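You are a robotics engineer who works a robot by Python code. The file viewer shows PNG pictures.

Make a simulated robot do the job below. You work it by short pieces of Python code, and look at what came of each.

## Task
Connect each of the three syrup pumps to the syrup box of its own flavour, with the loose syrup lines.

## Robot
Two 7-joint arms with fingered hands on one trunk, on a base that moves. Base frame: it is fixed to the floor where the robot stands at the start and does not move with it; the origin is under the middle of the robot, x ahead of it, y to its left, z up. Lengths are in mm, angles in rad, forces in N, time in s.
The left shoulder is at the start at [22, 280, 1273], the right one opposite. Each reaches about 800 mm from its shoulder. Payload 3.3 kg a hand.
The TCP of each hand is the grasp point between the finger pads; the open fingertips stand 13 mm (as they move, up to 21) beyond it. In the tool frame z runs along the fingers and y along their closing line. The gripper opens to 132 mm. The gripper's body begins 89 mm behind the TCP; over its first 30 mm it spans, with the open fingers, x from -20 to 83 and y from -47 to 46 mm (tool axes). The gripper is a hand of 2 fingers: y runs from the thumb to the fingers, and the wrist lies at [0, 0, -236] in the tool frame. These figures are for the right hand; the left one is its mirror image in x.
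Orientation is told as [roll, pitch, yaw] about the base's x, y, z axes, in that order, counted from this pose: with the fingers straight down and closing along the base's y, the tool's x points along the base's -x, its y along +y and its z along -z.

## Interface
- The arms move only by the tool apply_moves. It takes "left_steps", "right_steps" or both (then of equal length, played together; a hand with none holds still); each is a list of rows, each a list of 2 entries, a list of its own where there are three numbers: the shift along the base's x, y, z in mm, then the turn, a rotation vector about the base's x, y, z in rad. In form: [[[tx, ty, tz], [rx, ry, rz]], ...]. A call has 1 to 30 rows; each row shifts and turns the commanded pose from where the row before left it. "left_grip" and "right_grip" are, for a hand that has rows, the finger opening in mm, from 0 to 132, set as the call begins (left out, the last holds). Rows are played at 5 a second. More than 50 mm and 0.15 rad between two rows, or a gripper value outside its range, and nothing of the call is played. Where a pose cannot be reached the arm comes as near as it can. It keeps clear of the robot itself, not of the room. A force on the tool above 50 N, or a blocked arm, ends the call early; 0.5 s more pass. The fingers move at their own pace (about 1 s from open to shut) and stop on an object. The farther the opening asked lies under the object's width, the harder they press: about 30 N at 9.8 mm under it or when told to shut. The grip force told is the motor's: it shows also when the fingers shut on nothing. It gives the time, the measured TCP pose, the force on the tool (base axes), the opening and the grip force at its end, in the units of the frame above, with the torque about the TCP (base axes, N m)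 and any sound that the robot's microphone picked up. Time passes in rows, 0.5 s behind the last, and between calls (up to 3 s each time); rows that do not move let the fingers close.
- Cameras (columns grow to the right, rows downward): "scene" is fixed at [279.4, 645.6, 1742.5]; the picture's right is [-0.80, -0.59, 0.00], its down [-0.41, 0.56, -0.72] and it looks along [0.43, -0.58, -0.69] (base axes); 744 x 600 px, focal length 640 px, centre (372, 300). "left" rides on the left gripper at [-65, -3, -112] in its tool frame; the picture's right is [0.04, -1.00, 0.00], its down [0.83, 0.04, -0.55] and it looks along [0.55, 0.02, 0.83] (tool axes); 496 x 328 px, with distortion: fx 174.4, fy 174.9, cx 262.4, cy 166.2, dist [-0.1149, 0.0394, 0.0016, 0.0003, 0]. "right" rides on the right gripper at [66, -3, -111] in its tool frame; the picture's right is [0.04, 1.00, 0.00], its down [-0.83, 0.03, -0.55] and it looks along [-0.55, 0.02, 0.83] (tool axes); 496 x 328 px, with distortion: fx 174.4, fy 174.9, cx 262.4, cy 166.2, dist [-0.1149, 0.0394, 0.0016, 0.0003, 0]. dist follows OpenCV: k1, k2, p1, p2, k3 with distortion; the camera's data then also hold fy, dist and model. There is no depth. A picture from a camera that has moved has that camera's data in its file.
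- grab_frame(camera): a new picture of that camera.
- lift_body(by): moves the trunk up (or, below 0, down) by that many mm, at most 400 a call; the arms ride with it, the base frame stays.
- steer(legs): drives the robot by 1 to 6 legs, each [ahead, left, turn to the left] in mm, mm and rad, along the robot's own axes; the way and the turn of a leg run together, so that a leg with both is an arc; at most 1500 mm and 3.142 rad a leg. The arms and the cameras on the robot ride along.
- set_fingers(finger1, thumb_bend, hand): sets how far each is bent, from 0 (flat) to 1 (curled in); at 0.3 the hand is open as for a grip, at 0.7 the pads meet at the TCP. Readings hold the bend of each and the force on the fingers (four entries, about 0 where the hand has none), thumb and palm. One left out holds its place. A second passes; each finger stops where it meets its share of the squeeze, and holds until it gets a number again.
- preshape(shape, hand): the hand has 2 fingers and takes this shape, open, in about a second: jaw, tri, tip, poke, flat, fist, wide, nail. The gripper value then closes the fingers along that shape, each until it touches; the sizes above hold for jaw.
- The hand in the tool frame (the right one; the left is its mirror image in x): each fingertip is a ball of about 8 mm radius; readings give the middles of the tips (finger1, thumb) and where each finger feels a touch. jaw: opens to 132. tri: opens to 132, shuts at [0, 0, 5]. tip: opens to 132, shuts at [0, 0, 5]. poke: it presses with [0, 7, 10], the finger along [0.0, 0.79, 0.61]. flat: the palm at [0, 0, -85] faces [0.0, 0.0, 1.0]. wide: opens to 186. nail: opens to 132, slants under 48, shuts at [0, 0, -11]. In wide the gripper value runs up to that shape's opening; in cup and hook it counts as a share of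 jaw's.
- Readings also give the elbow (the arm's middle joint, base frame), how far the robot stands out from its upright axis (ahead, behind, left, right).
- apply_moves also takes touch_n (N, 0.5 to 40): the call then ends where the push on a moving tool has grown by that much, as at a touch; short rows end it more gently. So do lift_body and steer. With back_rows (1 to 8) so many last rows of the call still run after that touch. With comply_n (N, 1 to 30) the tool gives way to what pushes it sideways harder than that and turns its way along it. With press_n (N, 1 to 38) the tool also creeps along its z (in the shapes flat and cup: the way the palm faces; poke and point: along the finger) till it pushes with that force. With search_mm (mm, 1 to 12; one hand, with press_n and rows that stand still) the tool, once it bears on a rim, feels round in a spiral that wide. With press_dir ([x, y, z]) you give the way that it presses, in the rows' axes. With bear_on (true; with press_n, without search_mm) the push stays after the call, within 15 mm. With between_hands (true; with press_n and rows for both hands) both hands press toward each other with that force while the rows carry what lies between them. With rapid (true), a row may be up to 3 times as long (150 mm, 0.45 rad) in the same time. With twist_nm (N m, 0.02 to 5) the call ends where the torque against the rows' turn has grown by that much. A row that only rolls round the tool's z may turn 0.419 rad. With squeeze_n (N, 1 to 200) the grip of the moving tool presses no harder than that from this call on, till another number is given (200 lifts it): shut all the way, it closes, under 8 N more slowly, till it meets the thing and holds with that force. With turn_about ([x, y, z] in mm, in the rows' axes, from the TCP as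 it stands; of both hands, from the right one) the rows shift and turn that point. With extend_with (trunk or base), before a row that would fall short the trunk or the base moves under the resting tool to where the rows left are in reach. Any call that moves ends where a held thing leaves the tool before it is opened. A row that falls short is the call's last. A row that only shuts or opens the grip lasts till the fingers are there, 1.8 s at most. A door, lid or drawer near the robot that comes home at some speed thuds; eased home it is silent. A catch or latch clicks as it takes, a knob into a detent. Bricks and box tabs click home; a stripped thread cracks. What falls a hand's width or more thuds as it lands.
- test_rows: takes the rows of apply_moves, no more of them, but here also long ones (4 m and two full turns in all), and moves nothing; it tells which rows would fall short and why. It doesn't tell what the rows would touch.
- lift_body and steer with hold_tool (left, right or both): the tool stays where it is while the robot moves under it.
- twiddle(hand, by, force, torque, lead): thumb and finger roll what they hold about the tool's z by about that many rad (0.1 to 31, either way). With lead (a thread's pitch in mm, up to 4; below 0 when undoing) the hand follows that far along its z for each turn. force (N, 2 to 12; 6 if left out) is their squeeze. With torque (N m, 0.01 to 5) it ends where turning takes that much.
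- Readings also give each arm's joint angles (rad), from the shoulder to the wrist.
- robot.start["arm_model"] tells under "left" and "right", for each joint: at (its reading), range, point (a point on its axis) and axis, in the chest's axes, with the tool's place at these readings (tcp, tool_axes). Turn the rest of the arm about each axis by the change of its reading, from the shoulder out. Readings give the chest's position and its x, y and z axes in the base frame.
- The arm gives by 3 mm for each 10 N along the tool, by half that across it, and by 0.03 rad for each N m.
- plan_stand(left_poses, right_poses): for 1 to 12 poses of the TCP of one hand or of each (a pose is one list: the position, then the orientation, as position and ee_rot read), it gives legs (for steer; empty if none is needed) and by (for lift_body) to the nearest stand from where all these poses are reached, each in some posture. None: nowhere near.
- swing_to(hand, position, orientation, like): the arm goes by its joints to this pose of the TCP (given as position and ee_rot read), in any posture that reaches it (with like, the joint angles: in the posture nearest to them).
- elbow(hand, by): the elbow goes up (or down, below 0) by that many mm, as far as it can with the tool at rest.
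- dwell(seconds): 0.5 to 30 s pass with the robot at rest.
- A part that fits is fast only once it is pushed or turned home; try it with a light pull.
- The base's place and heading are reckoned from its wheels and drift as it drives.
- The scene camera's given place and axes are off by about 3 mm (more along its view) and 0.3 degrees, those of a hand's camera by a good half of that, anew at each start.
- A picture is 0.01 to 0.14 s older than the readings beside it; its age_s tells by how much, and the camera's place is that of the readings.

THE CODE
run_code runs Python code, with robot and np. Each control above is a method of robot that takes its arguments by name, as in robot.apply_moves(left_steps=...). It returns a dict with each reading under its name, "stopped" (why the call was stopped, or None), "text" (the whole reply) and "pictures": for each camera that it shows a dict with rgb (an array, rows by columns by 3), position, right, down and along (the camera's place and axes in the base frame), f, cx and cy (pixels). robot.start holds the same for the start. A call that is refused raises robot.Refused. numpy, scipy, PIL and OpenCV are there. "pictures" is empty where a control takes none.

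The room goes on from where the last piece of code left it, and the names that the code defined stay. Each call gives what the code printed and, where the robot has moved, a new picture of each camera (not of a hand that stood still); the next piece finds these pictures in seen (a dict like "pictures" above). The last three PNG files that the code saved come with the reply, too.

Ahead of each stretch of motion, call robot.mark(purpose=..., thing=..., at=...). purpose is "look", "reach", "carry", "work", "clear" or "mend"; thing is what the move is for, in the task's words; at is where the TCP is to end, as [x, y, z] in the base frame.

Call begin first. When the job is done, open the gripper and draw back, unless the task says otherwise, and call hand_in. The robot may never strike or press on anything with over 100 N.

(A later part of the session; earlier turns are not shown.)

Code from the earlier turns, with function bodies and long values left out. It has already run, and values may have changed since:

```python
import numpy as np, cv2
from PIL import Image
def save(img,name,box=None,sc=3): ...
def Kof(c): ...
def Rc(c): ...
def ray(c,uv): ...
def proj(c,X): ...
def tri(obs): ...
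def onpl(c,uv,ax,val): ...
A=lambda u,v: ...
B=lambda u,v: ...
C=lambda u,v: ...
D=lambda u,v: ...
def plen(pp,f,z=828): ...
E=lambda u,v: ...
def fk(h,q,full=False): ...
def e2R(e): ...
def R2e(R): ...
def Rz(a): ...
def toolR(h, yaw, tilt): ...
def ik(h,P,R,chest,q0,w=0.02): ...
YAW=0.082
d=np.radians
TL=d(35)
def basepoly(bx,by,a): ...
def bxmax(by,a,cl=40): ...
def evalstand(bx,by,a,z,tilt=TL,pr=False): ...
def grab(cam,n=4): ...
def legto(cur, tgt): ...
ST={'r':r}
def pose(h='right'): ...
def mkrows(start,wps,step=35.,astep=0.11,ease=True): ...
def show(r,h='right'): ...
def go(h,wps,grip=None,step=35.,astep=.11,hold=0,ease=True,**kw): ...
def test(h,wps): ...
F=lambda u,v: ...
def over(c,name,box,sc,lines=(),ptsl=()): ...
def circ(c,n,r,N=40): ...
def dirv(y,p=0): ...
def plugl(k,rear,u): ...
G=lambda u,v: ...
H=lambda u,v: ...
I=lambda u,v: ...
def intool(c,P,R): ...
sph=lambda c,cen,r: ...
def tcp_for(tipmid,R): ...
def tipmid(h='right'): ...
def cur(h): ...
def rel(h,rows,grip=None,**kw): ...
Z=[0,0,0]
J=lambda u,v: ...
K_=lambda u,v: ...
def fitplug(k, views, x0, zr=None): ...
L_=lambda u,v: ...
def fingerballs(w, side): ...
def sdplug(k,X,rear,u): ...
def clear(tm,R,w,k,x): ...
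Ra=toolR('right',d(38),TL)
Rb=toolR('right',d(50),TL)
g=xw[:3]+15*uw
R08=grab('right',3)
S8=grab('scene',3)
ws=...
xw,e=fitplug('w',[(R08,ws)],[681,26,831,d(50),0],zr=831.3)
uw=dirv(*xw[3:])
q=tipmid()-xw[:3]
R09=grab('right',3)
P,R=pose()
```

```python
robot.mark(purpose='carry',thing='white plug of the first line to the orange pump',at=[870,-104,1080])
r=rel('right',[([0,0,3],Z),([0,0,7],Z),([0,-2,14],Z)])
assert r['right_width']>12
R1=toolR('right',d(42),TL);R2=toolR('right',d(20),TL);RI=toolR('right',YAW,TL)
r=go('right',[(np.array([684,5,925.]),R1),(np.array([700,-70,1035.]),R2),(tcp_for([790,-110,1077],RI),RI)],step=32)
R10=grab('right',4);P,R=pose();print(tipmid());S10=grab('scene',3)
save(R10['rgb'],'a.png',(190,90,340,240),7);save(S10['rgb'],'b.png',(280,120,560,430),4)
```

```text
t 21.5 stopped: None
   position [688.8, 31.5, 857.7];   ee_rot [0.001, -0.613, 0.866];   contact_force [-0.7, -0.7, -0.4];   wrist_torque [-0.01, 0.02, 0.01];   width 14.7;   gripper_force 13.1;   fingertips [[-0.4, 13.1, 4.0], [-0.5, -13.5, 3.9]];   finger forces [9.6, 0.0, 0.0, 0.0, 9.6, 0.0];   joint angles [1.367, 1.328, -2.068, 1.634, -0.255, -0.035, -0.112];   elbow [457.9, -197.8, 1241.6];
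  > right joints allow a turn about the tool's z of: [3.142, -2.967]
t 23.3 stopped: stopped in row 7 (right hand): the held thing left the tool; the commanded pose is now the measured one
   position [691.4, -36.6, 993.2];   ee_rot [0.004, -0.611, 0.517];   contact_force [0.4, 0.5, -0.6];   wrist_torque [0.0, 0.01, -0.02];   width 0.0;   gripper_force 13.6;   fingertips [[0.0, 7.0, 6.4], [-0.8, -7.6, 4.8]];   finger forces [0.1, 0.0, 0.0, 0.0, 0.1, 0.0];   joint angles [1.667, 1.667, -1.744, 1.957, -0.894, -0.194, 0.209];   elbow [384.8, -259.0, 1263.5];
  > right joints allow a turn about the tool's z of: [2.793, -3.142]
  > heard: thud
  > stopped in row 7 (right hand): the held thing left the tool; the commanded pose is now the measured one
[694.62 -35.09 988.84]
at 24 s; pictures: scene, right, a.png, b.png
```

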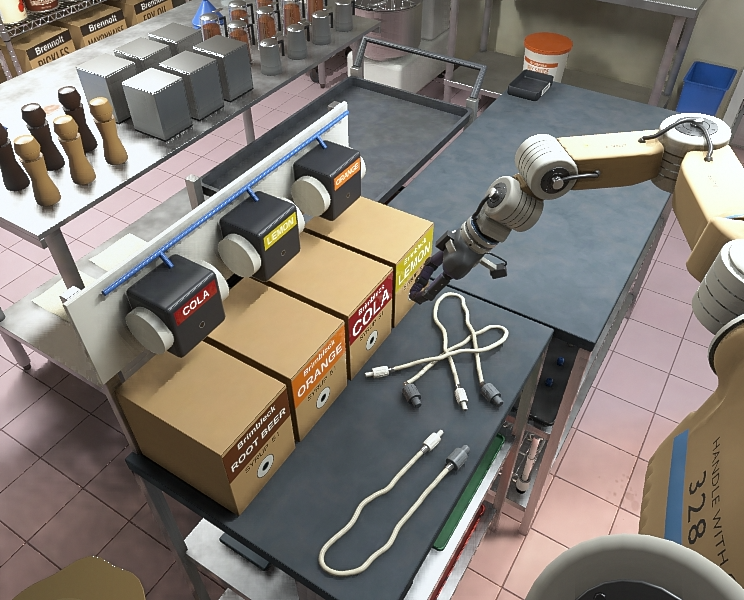

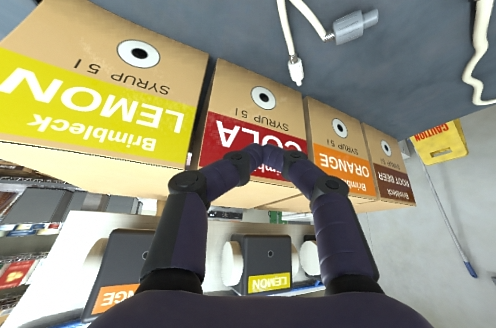

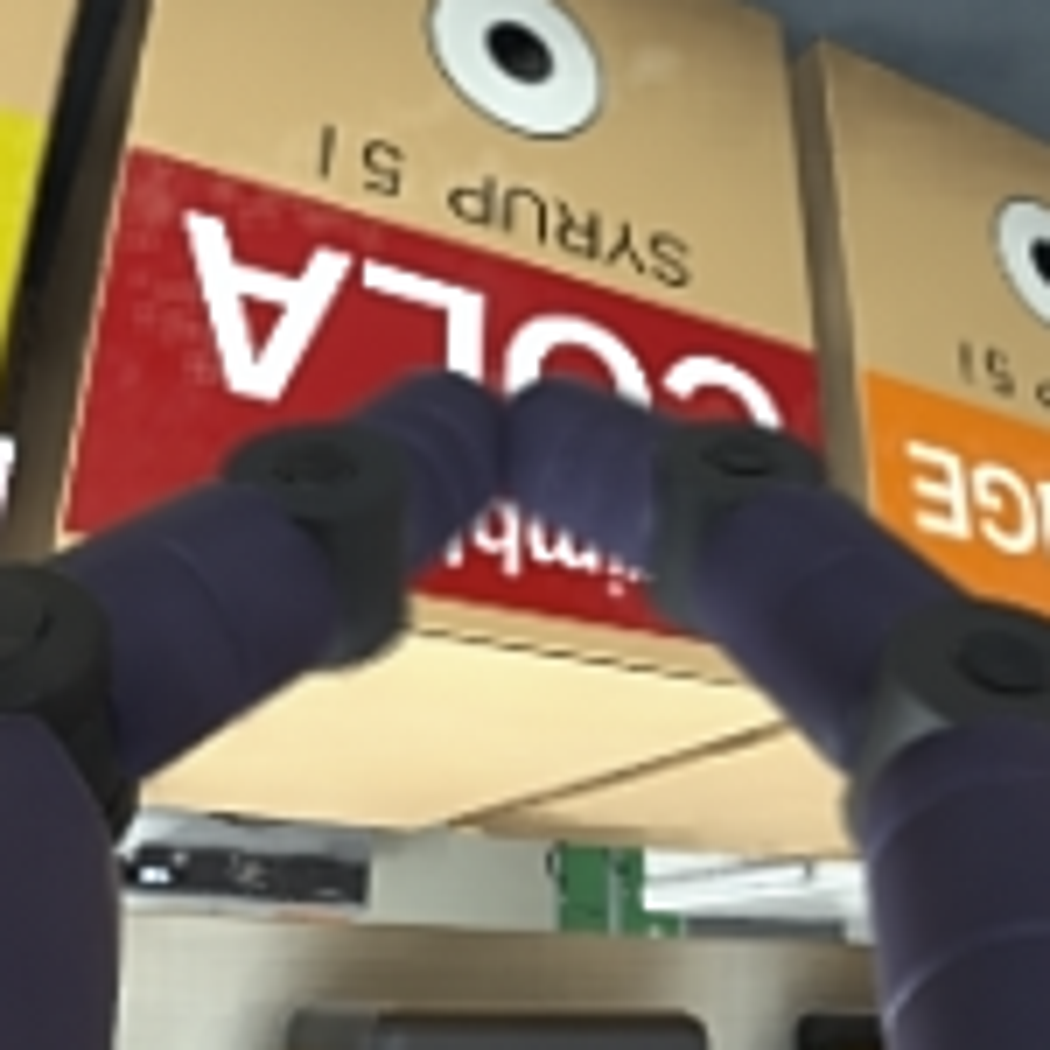

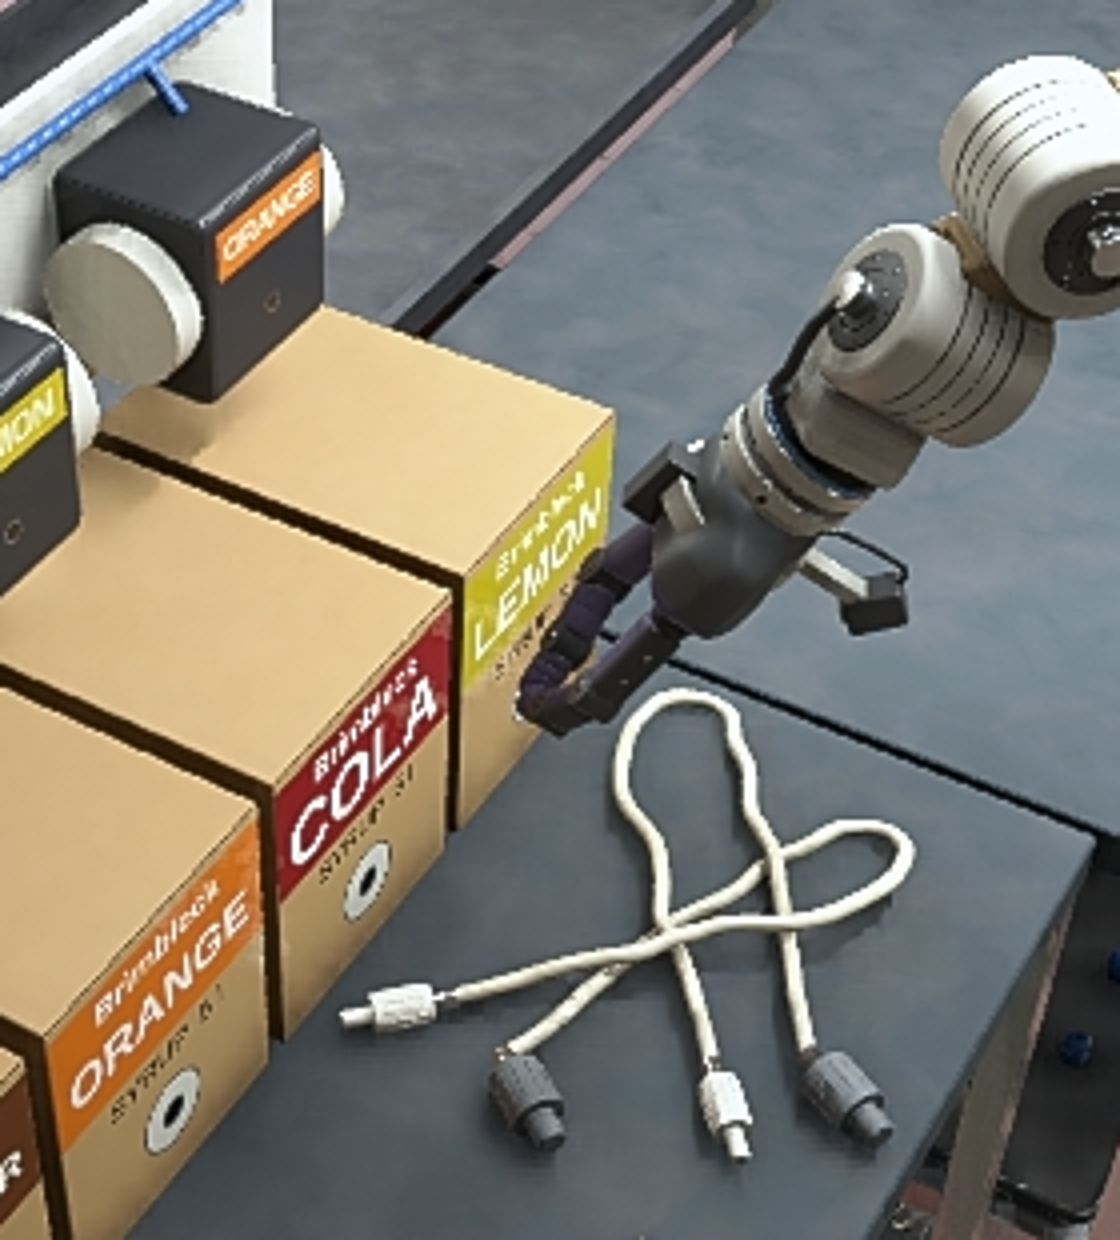

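```python
save(R10['rgb'],'a.png',(250,0,400,110),7)
robot.mark(purpose='mend',thing='white plug of the first line, which slipped onto the table',at=[712,20,830])
r=robot.preshape(shape='nail',hand='right');ST['r']=r;show(r)
M_=lambda u,v:(280+u/4-.5,120+v/4-.5)
for n,(a,b,z) in dict(w2=(M_(438,1000),M_(342,1018),831),g2=(M_(512,1062),M_(549,1135),835),w3=(M_(715,1072),M_(740,1153),831),g3=(M_(820,1065),M_(880,1133),835)).items():
    p,q=onpl(S10,a,2,z),onpl(S10,b,2,z);dd=q-p;print(n,p,q,np.linalg.norm(dd).round(1),np.degrees(np.arctan2(dd[1],dd[0])).round(1))
```

```text
t 24.8 stopped: None
   position [691.0, -36.4, 992.8];   ee_rot [0.004, -0.611, 0.517];   contact_force [0.6, -0.5, -0.1];   wrist_torque [-0.01, 0.03, -0.02];   width 123.9;   gripper_force 0.1;   fingertips [[0.5, 64.5, 7.6], [-0.1, -68.8, 7.0]];   finger forces [0.1, 0.0, 0.0, 0.1, 0.1, 0.0];   joint angles [1.665, 1.665, -1.744, 1.957, -0.892, -0.192, 0.209];   elbow [386.7, -256.1, 1263.7];
w2 [707.85  12.83 831.  ] [737.07  47.72 831.  ] 45.5 50.1
g2 [658.31  25.32 835.  ] [622.48  49.27 835.  ] 43.1 146.2
w3 [583.33 -26.94 831.  ] [551.45   5.14 831.  ] 45.2 134.8
g3 [546.14 -55.42 835.  ] [506.4  -37.84 835.  ] 43.5 156.1
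at 25 s; pictures: scene, right, a.png
```

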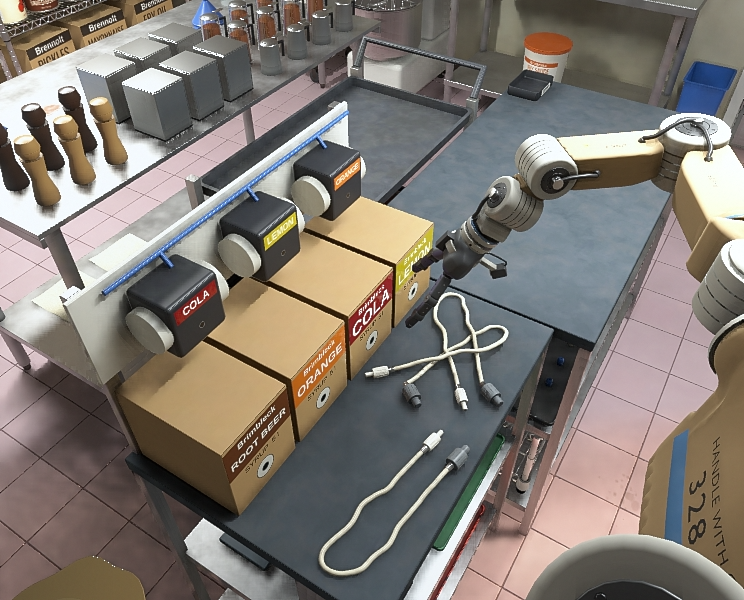

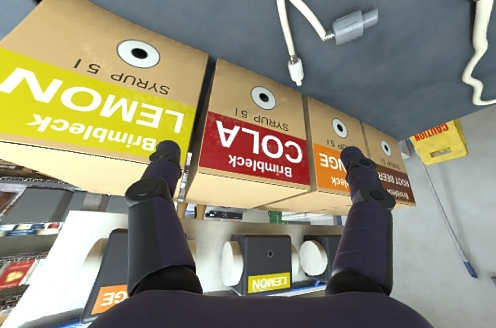

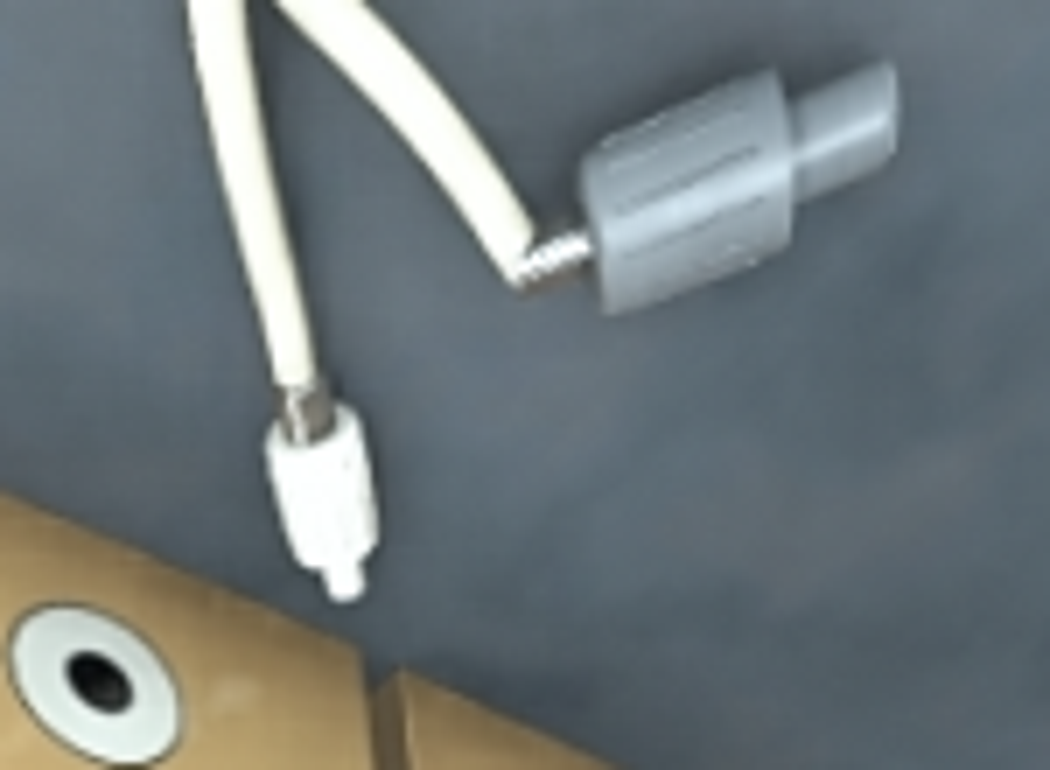

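```python
N_=lambda u,v:(250+u/7-.5,v/7-.5)
ws=[N_(*p) for p in [(266,445),(276,500),(296,558),(330,595),(347,603),(364,590),(379,535),(370,470),(358,412)]]
xw,e=fitplug('w',[(R10,ws)],[705,13,831,d(50),0],zr=831.3);print(xw[:3],np.degrees(xw[3:]),e)
gs=[N_(*p) for p in [(581,165),(590,240),(605,314),(700,282),(788,245),(850,178),(897,150),(893,62),(840,78),(778,68),(680,110)]]
xg,e=fitplug('g',[(R10,gs)],[655,25,835,d(146),0],zr=835.3);print(xg[:3],np.degrees(xg[3:]),e)
uw=dirv(*xw[3:]);g=xw[:3]+15*uw
Rb=toolR('right',xw[3],d(33))
print(g,'clear',clear(g,Rb,34,'g',xg))
Pa=g+[0,0,22]-8*np.array([uw[0],uw[1],0])
r=go('right',[(Pa+[-12,-10,50],toolR('right',xw[3]-.08,d(33))),(Pa,Rb)],grip=30,step=28)
R11=grab('right',4);P,R=pose();print(tipmid());S11=grab('scene',3)
over(R11,'a.png',(190,80,340,220),7,plugl('w',xw[:3],uw)+[sph(R11,P+R@np.array(t),8) for t in ST['r']['right_fingertips']])
save(S11['rgb'],'b.png',(350,290,470,420),8)
```

```text
[702.88  15.31 831.41] [51.39 -0.09] 0.32760456065506477
[648.43  28.6  834.49] [150.81   3.02] 0.5276769006011462
[712.24  27.04 831.39] clear 7.9661636868531165
t 26.9 stopped: None
   position [705.7, 21.3, 852.1];   ee_rot [0.002, -0.574, 0.896];   contact_force [0.5, -0.7, 0.2];   wrist_torque [0.04, 0.0, -0.02];   width 43.0;   gripper_force 0.2;   fingertips [[0.2, 22.7, -11.3], [-0.5, -29.1, -10.9]];   finger forces [0.1, 0.0, 0.0, 0.0, 0.0, 0.0];   joint angles [1.358, 1.295, -2.012, 1.51, -0.346, 0.072, -0.155];   elbow [463.6, -193.6, 1236.3];
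  > right joints allow a turn about the tool's z of: [3.316, -2.967]
[704.53  14.68 861.5 ]
at 27 s; pictures: scene, right, a.png, b.png
```

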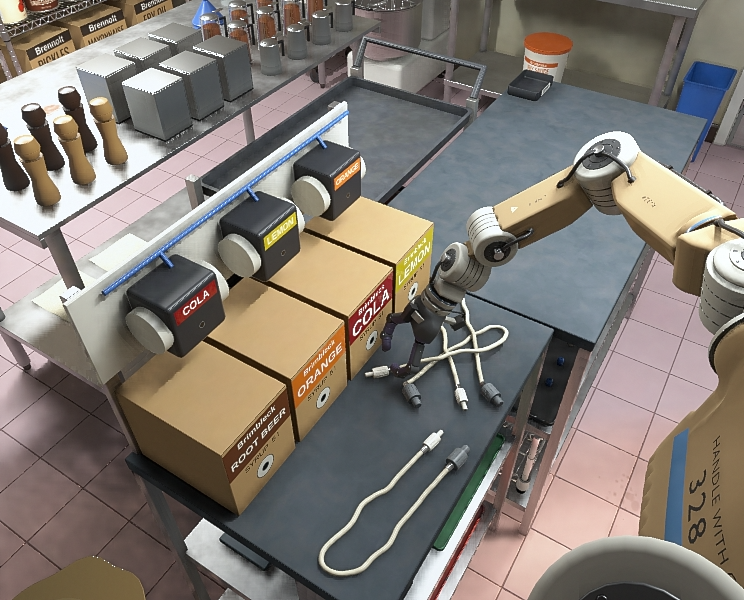

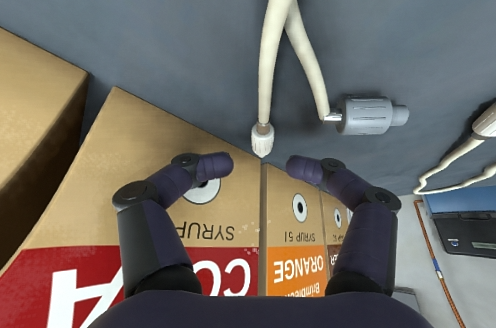

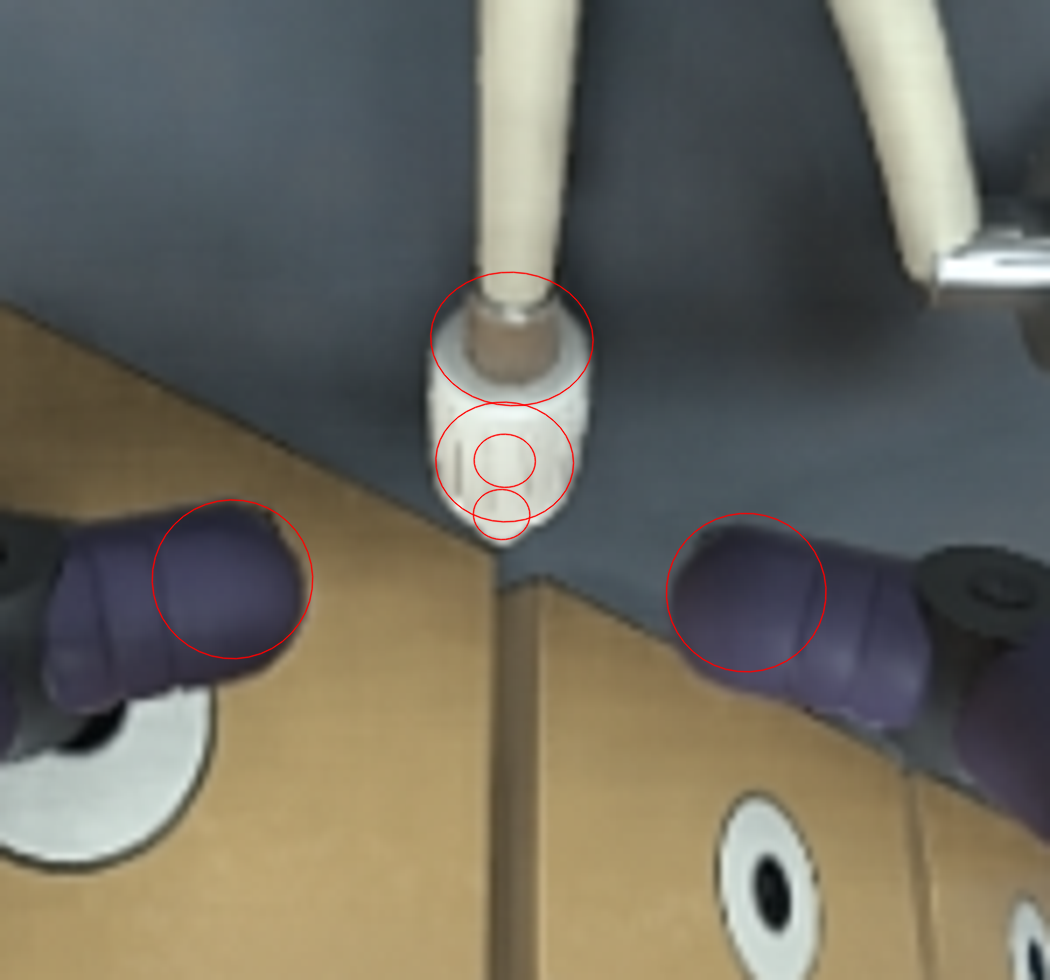

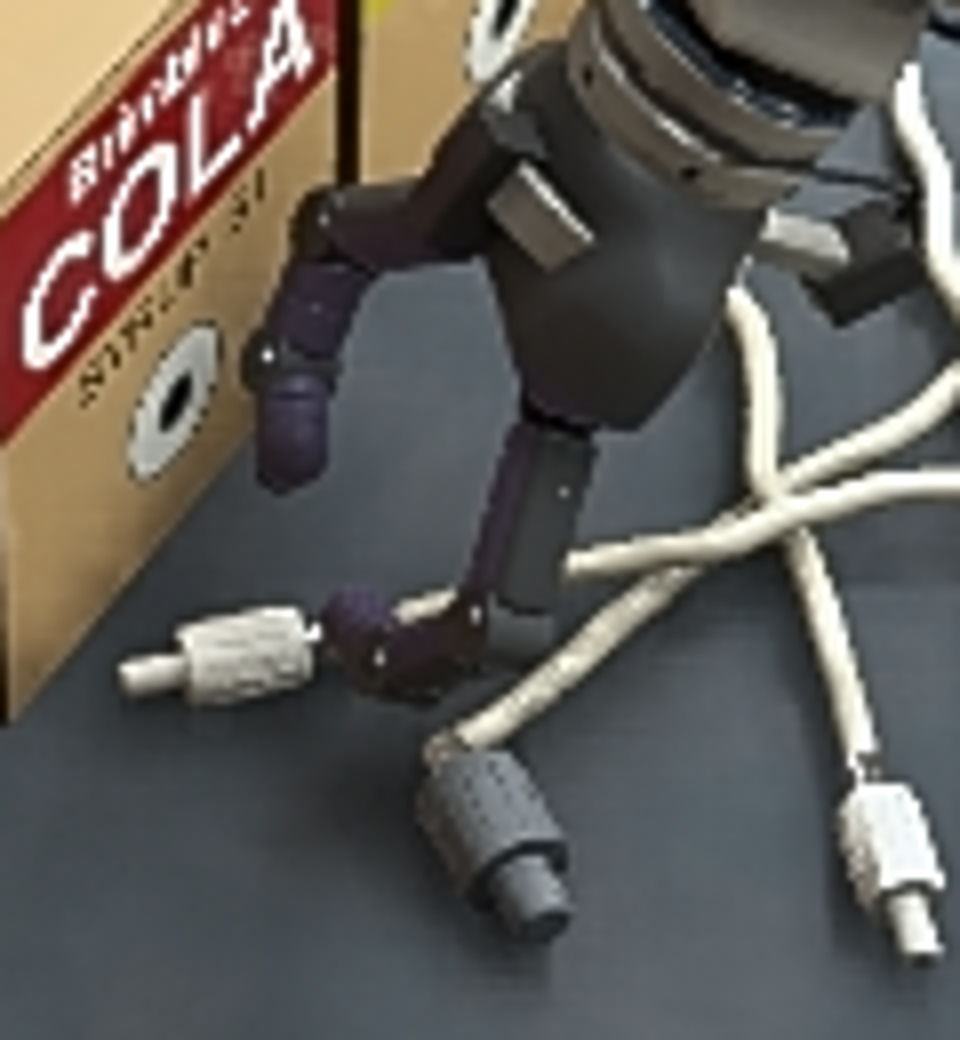

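```python
CT=intool(R11,P,R)
for n,uv in dict(kT=(184.5,159.5),kF=(332.5,164),mT=(133,194),mF=(382,197)).items(): print(n,onpl(CT,uv,0,10))
save(R11['rgb'],'a.png',(100,130,420,250),3.5)
ws=[(190+u/7-.5,80+v/7-.5) for u,v in [(427,390),(430,440),(440,490),(470,528),(503,546),(540,527),(572,485),(586,430),(590,370),(580,320),(440,325)]]
xw,e=fitplug('w',[(R11,ws),(R10,[N_(*p) for p in [(266,445),(276,500),(296,558),(330,595),(347,603),(364,590),(379,535),(370,470),(358,412)]])],xw);print(xw[:3],np.degrees(xw[3:]),e)
over(R11,'b.png',(230,110,300,170),14,plugl('w',xw[:3],dirv(*xw[3:])))
```

```text
kT [ 10.   -49.06 -25.61]
kF [ 10.    42.16 -25.11]
mT [ 10.   -62.42 -57.31]
mF [ 10.    58.18 -54.27]
[701.02  13.07 836.08] [51.64 -2.62] 0.2886106752423164
at 27 s; pictures: a.png, b.png
```

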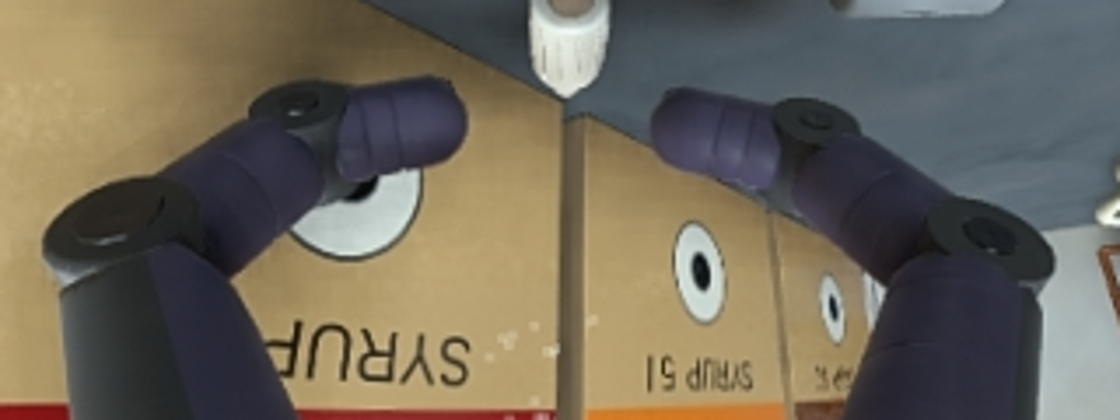

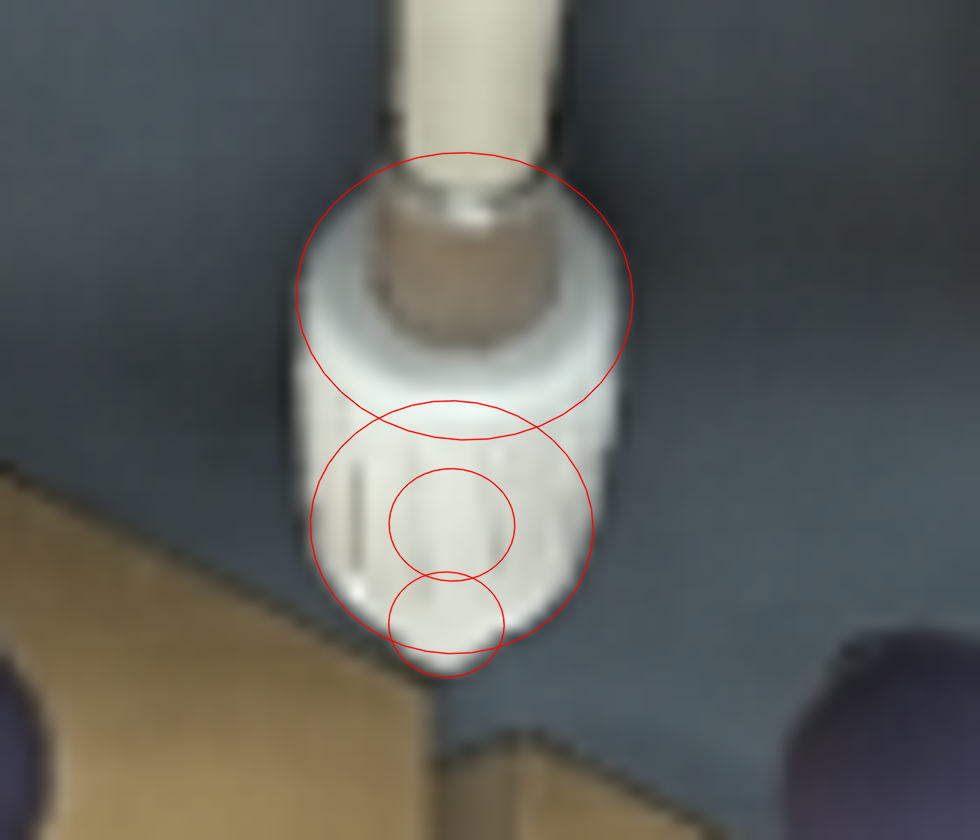

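```python
xw,e=fitplug('w',[(R11,ws),(R10,[N_(*p) for p in [(266,445),(276,500),(296,558),(330,595),(347,603),(364,590),(379,535),(370,470),(358,412)]])],xw,zr=831.3);print(xw[:3],np.degrees(xw[3:]),e)
uw=dirv(d(51.5));g=np.array([702.6,15.0,831.3])+14.5*uw
def tcpn(tm,R,off=(0,-2.,-11.)): return np.array(tm,float)-R@np.array(off)
Rb=toolR('right',d(45),d(33))
r=go('right',[(tcpn(g+[-1,-1,16],Rb),Rb),(tcpn(g+[0,0,6],Rb),Rb)],grip=21,step=10,hold=1)
R12=grab('right',3);P,R=pose();print(tipmid(),g)
over(R12,'a.png',(210,100,320,200),9,plugl('w',np.array([702.6,15.0,831.3]),uw)+[sph(R12,P+R@np.array(t),8) for t in ST['r']['right_fingertips']])
```

```text
[702.93  15.56 831.73] [51.08  1.6 ] 0.510279821830204
t 28.3 stopped: None
   position [714.9, 30.0, 828.9];   ee_rot [-0.003, -0.577, 0.792];   contact_force [0.9, 0.5, -0.1];   wrist_torque [0.0, -0.03, 0.0];   width 20.8;   gripper_force 0.0;   fingertips [[0.5, 17.3, -10.5], [0.0, -19.1, -10.9]];   finger forces [0.0, 0.0, 0.0, 0.1, 0.0, 0.0];   joint angles [1.272, 1.216, -1.998, 1.471, -0.269, -0.03, -0.038];   elbow [472.4, -176.1, 1220.9];
  > right joints allow a turn about the tool's z of: [3.142, -3.142]
[711.27  25.09 837.73] [711.63  26.35 831.3 ]
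at 28 s; pictures: scene, right, a.png
```

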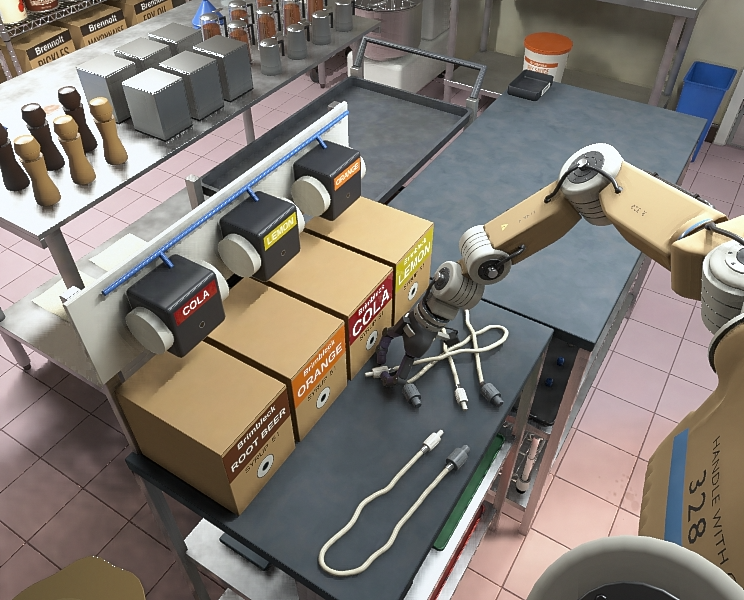

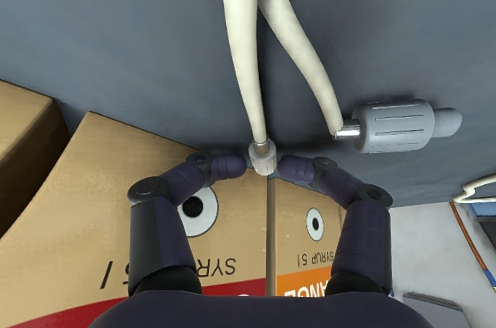

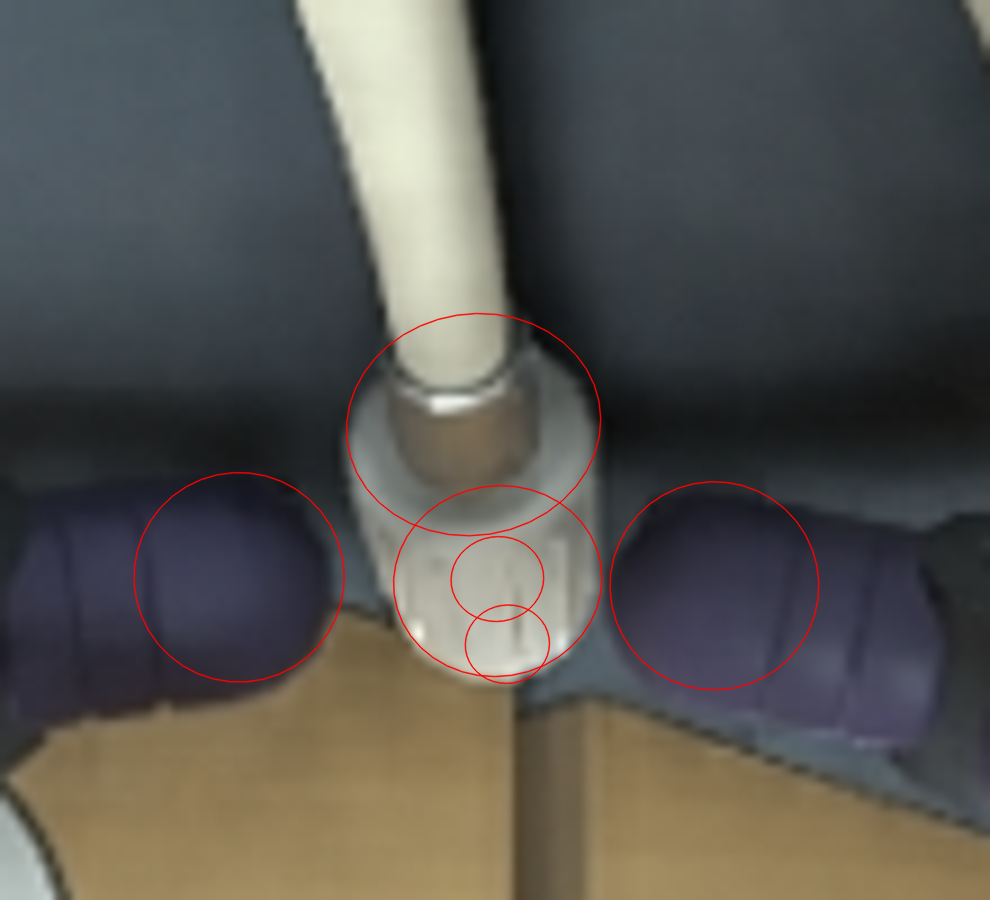

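```python
r=rel('right',[([0,.6,-2],Z),(Z,Z),(Z,Z)],grip=24.5,press_n=4,press_dir=[0,0,-1]);print(tipmid())
R13=grab('right',3)
r=rel('right',[(Z,Z)]*4,grip=0,squeeze_n=6,press_n=4,press_dir=[0,0,-1]);print(tipmid())
R14=grab('right',3);P,R=pose()
bx=(215,115,315,195)
def pair(cs,name,bx=bx,sc=6):
    ims=[np.array(Image.fromarray(c['rgb']).crop(bx).resize(((bx[2]-bx[0])*sc,(bx[3]-bx[1])*sc),Image.BICUBIC)) for c in cs]
    Image.fromarray(np.hstack(ims)).save(name)
pair([R13,R14],'a.png')
```

```text
t 29.4 stopped: None
   position [716.5, 30.7, 822.3];   ee_rot [-0.006, -0.577, 0.79];   contact_force [0.8, -0.1, 0.3];   wrist_torque [0.03, 0.01, 0.01];   width 23.2;   gripper_force 0.1;   fingertips [[-0.4, 20.6, -10.8], [-0.3, -20.3, -10.9]];   finger forces [0.0, 0.0, 0.0, 0.0, 0.0, 0.1];   joint angles [1.251, 1.203, -1.998, 1.454, -0.25, -0.028, -0.037];   elbow [475.0, -173.7, 1217.4];
  > right joints allow a turn about the tool's z of: [3.142, -3.142]
[712.39  26.86 831.58]
t 31.4 stopped: None
   position [717.0, 30.8, 821.0];   ee_rot [-0.003, -0.578, 0.791];   contact_force [-0.3, -0.2, 4.5];   wrist_torque [-0.02, -0.02, -0.02];   width 15.2;   gripper_force 4.9;   fingertips [[-0.1, 13.8, -11.7], [0.2, -15.9, -12.0]];   finger forces [5.3, 0.0, 0.0, 0.0, 5.6, 0.0];   joint angles [1.243, 1.196, -1.998, 1.442, -0.239, -0.023, -0.038];   elbow [476.1, -172.3, 1216.2];
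  > right joints allow a turn about the tool's z of: [3.316, -3.142]
[713.14  25.45 830.9 ]
at 31 s; pictures: scene, right, a.png
```

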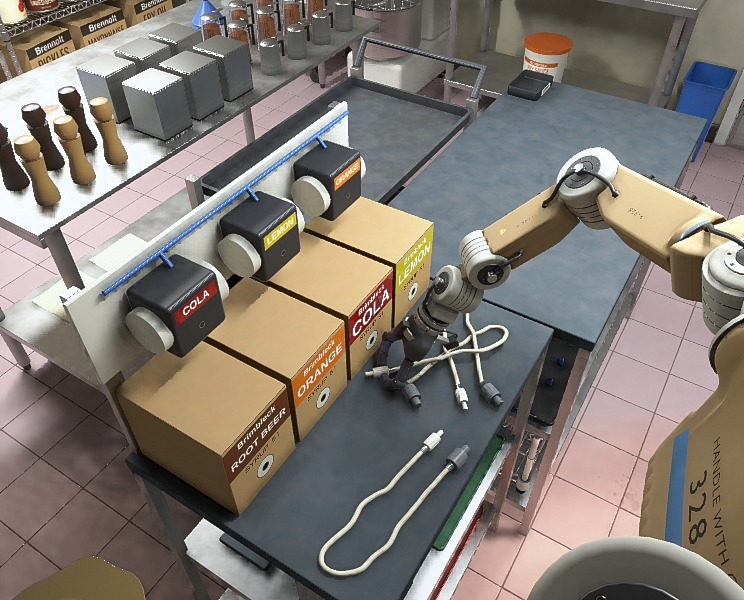

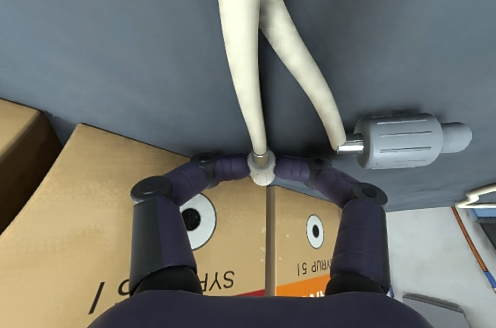

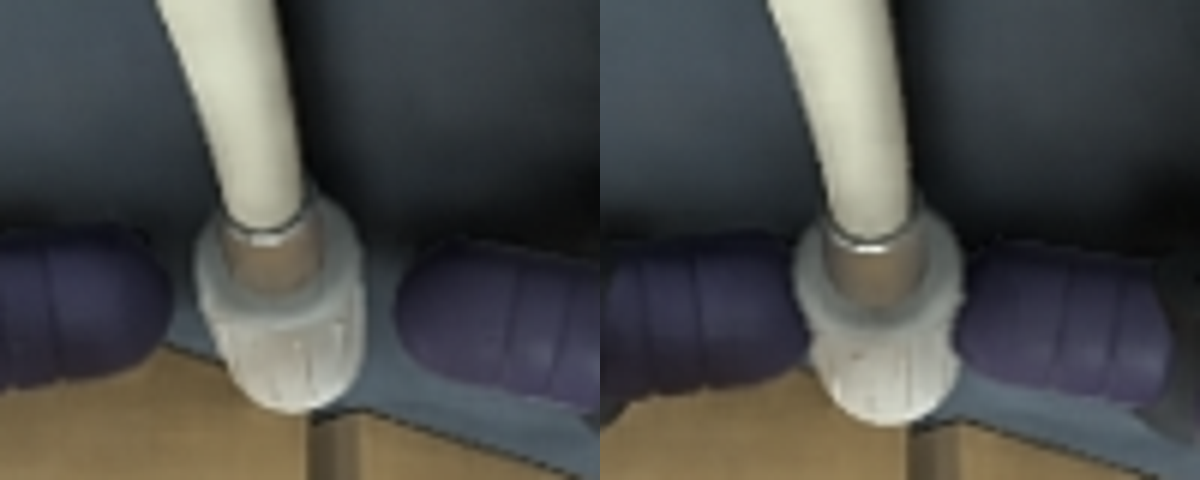

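```python
r=rel('right',[([0,0,4],Z),([0,0,6],Z),([0,0,6],Z)])
R15=grab('right',2)
r=robot.dwell(seconds=2);ST['r']=r;show(r);R16=grab('right',2)
pair([R14,R15,R16],'a.png',(232,125,292,195),7)
```

```text
t 32.4 stopped: None
   position [716.1, 31.5, 834.6];   ee_rot [-0.004, -0.576, 0.792];   contact_force [-0.9, -0.3, -0.7];   wrist_torque [-0.04, -0.02, -0.02];   width 15.0;   gripper_force 6.3;   fingertips [[0.0, 14.1, -10.6], [0.0, -15.4, -11.8]];   finger forces [3.9, 0.0, 0.0, 0.1, 3.7, 0.0];   joint angles [1.281, 1.227, -1.984, 1.489, -0.291, -0.038, -0.04];   elbow [471.7, -174.8, 1223.5];
  > right joints allow a turn about the tool's z of: [3.142, -3.142]
t 34.7 stopped: None
   position [716.0, 31.5, 834.5];   ee_rot [-0.004, -0.576, 0.792];   contact_force [0.5, -0.9, -0.4];   wrist_torque [0.04, -0.03, 0.0];   width 14.6;   gripper_force 6.0;   fingertips [[0.0, 13.8, -12.1], [0.0, -15.4, -11.8]];   finger forces [4.3, 0.0, 0.1, 0.1, 4.1, 0.1];   joint angles [1.281, 1.227, -1.984, 1.489, -0.291, -0.038, -0.038];   elbow [471.7, -174.8, 1223.5];
at 35 s; pictures: scene, right, a.png
```

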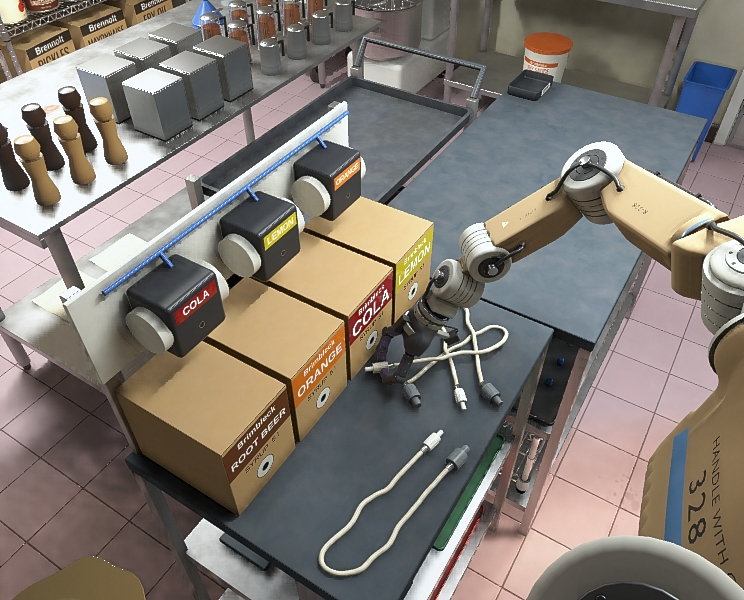

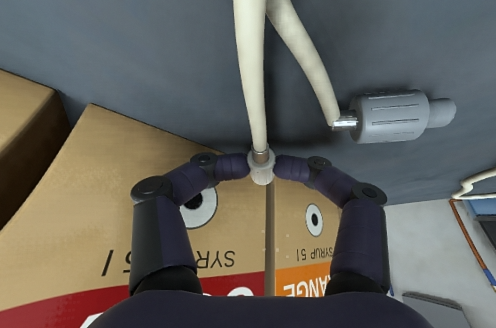

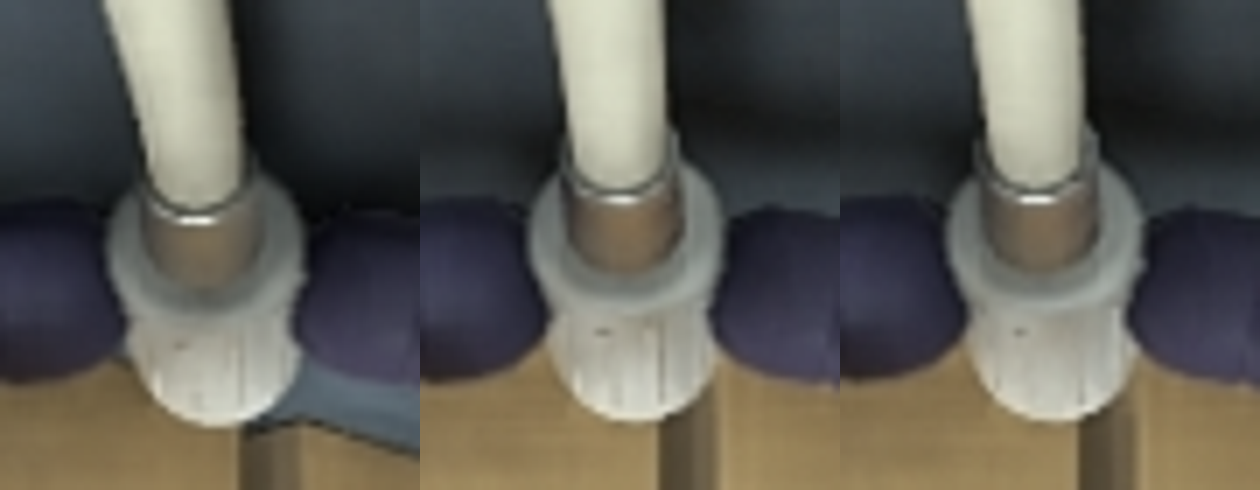

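```python
T33=d(33)
robot.mark(purpose='carry',thing='white plug of the first line to the orange pump',at=[880,-104,1067])
r=go('right',[(np.array([708,22,870.]),toolR('right',d(44),T33)),(np.array([700,-8,925.]),toolR('right',d(38),T33))],step=18)
R17=grab('right',2);S17=grab('scene',3)
pair([R16,R17],'a.png',(222,115,302,205),7);save(S17['rgb'],'b.png',(350,260,520,420),6)
```

```text
t 36.5 stopped: None
   position [698.9, -8.0, 925.5];   ee_rot [0.0, -0.579, 0.656];   contact_force [-1.0, 0.2, -0.2];   wrist_torque [0.0, 0.0, 0.01];   width 14.0;   gripper_force 6.2;   fingertips [[0.0, 13.2, -12.6], [0.0, -15.4, -11.8]];   finger forces [3.5, 0.0, 0.0, 0.0, 3.6, 0.1];   joint angles [1.478, 1.508, -1.848, 1.794, -0.616, -0.143, 0.052];   elbow [422.8, -232.1, 1255.3];
  > right joints allow a turn about the tool's z of: [2.967, -2.967]
at 36 s; pictures: scene, right, a.png, b.png
```

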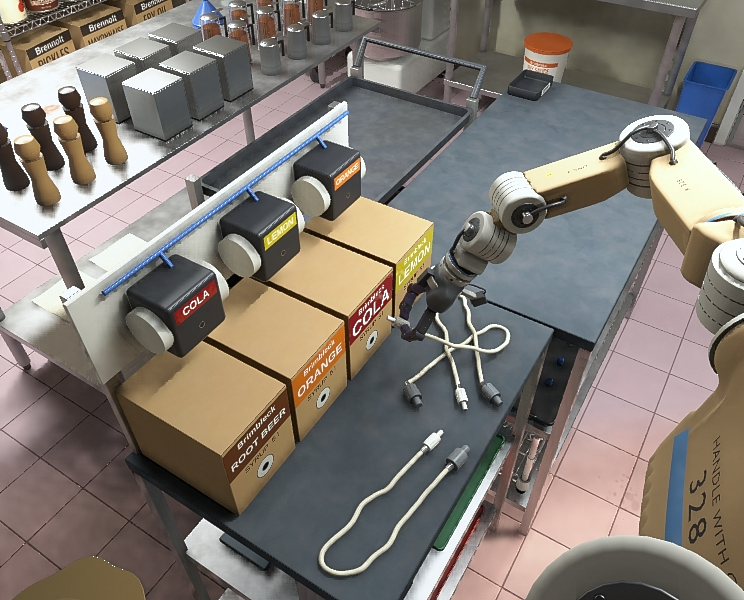

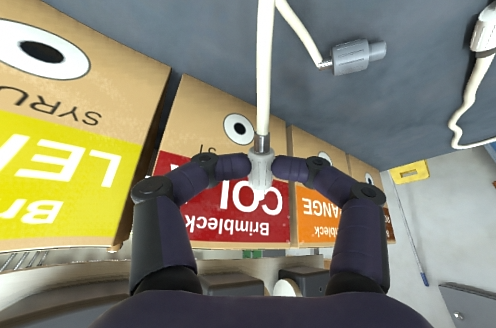

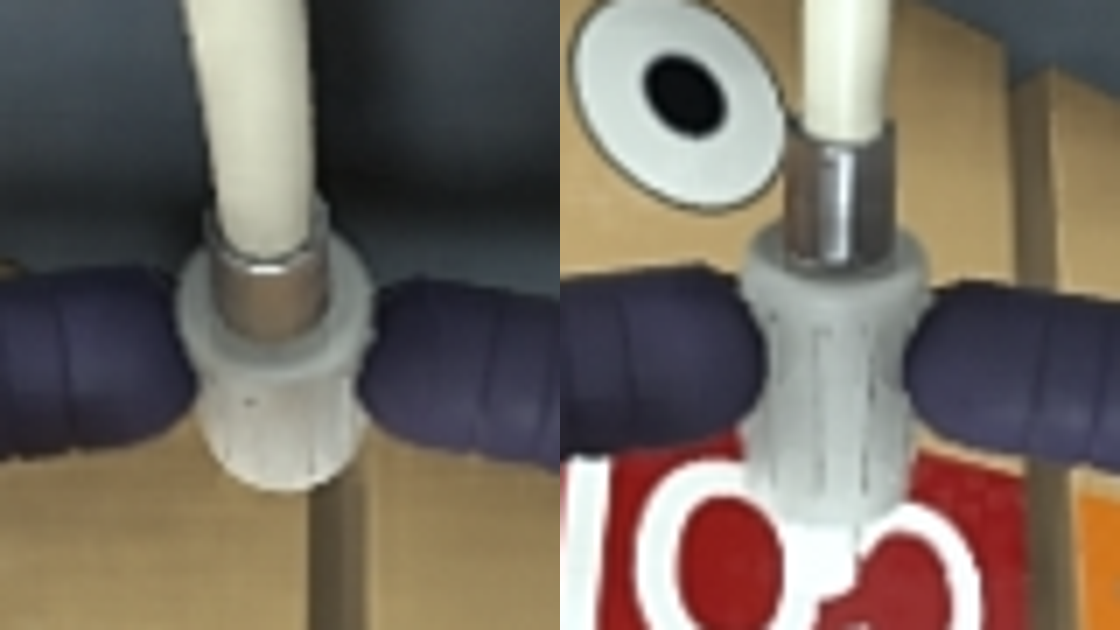

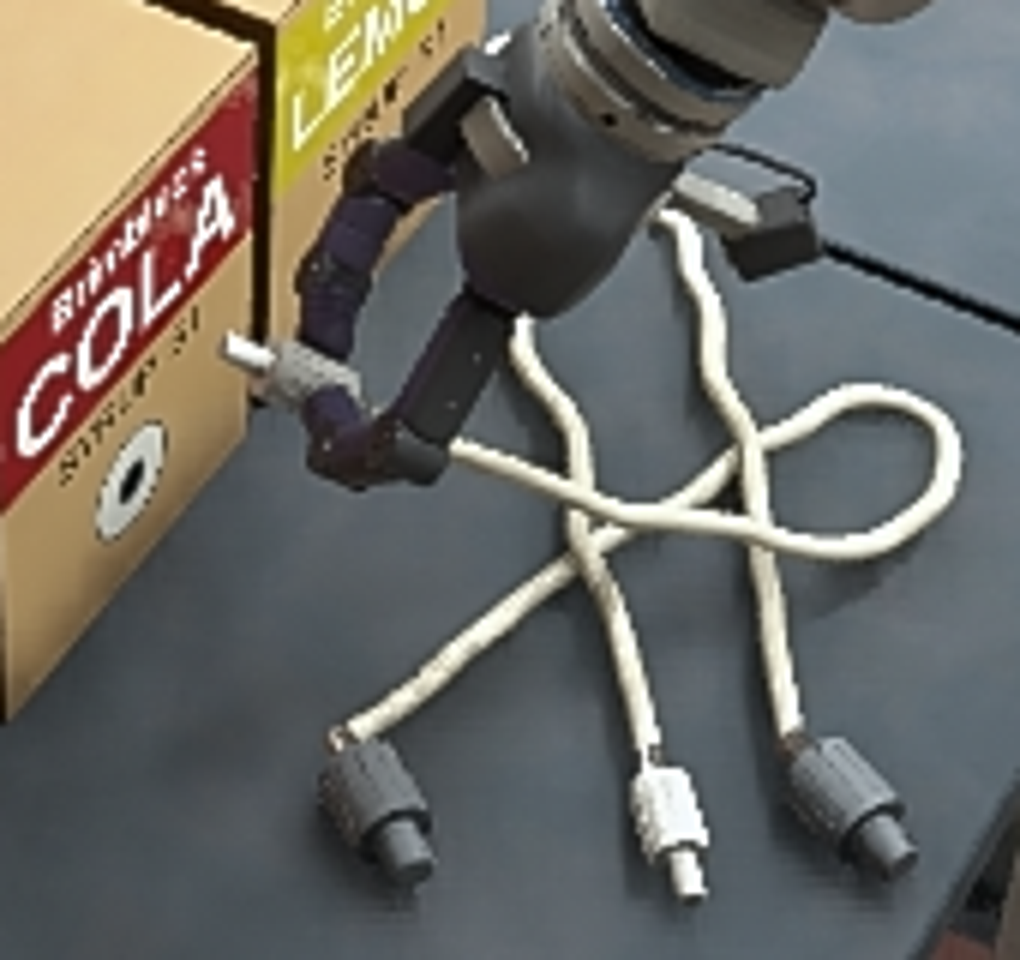

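```python
R17=grab('right',6);P,R=pose()
save(R17['rgb'],'a.png',(232,125,292,210),12)
```

```text
at 36 s; pictures: a.png
```

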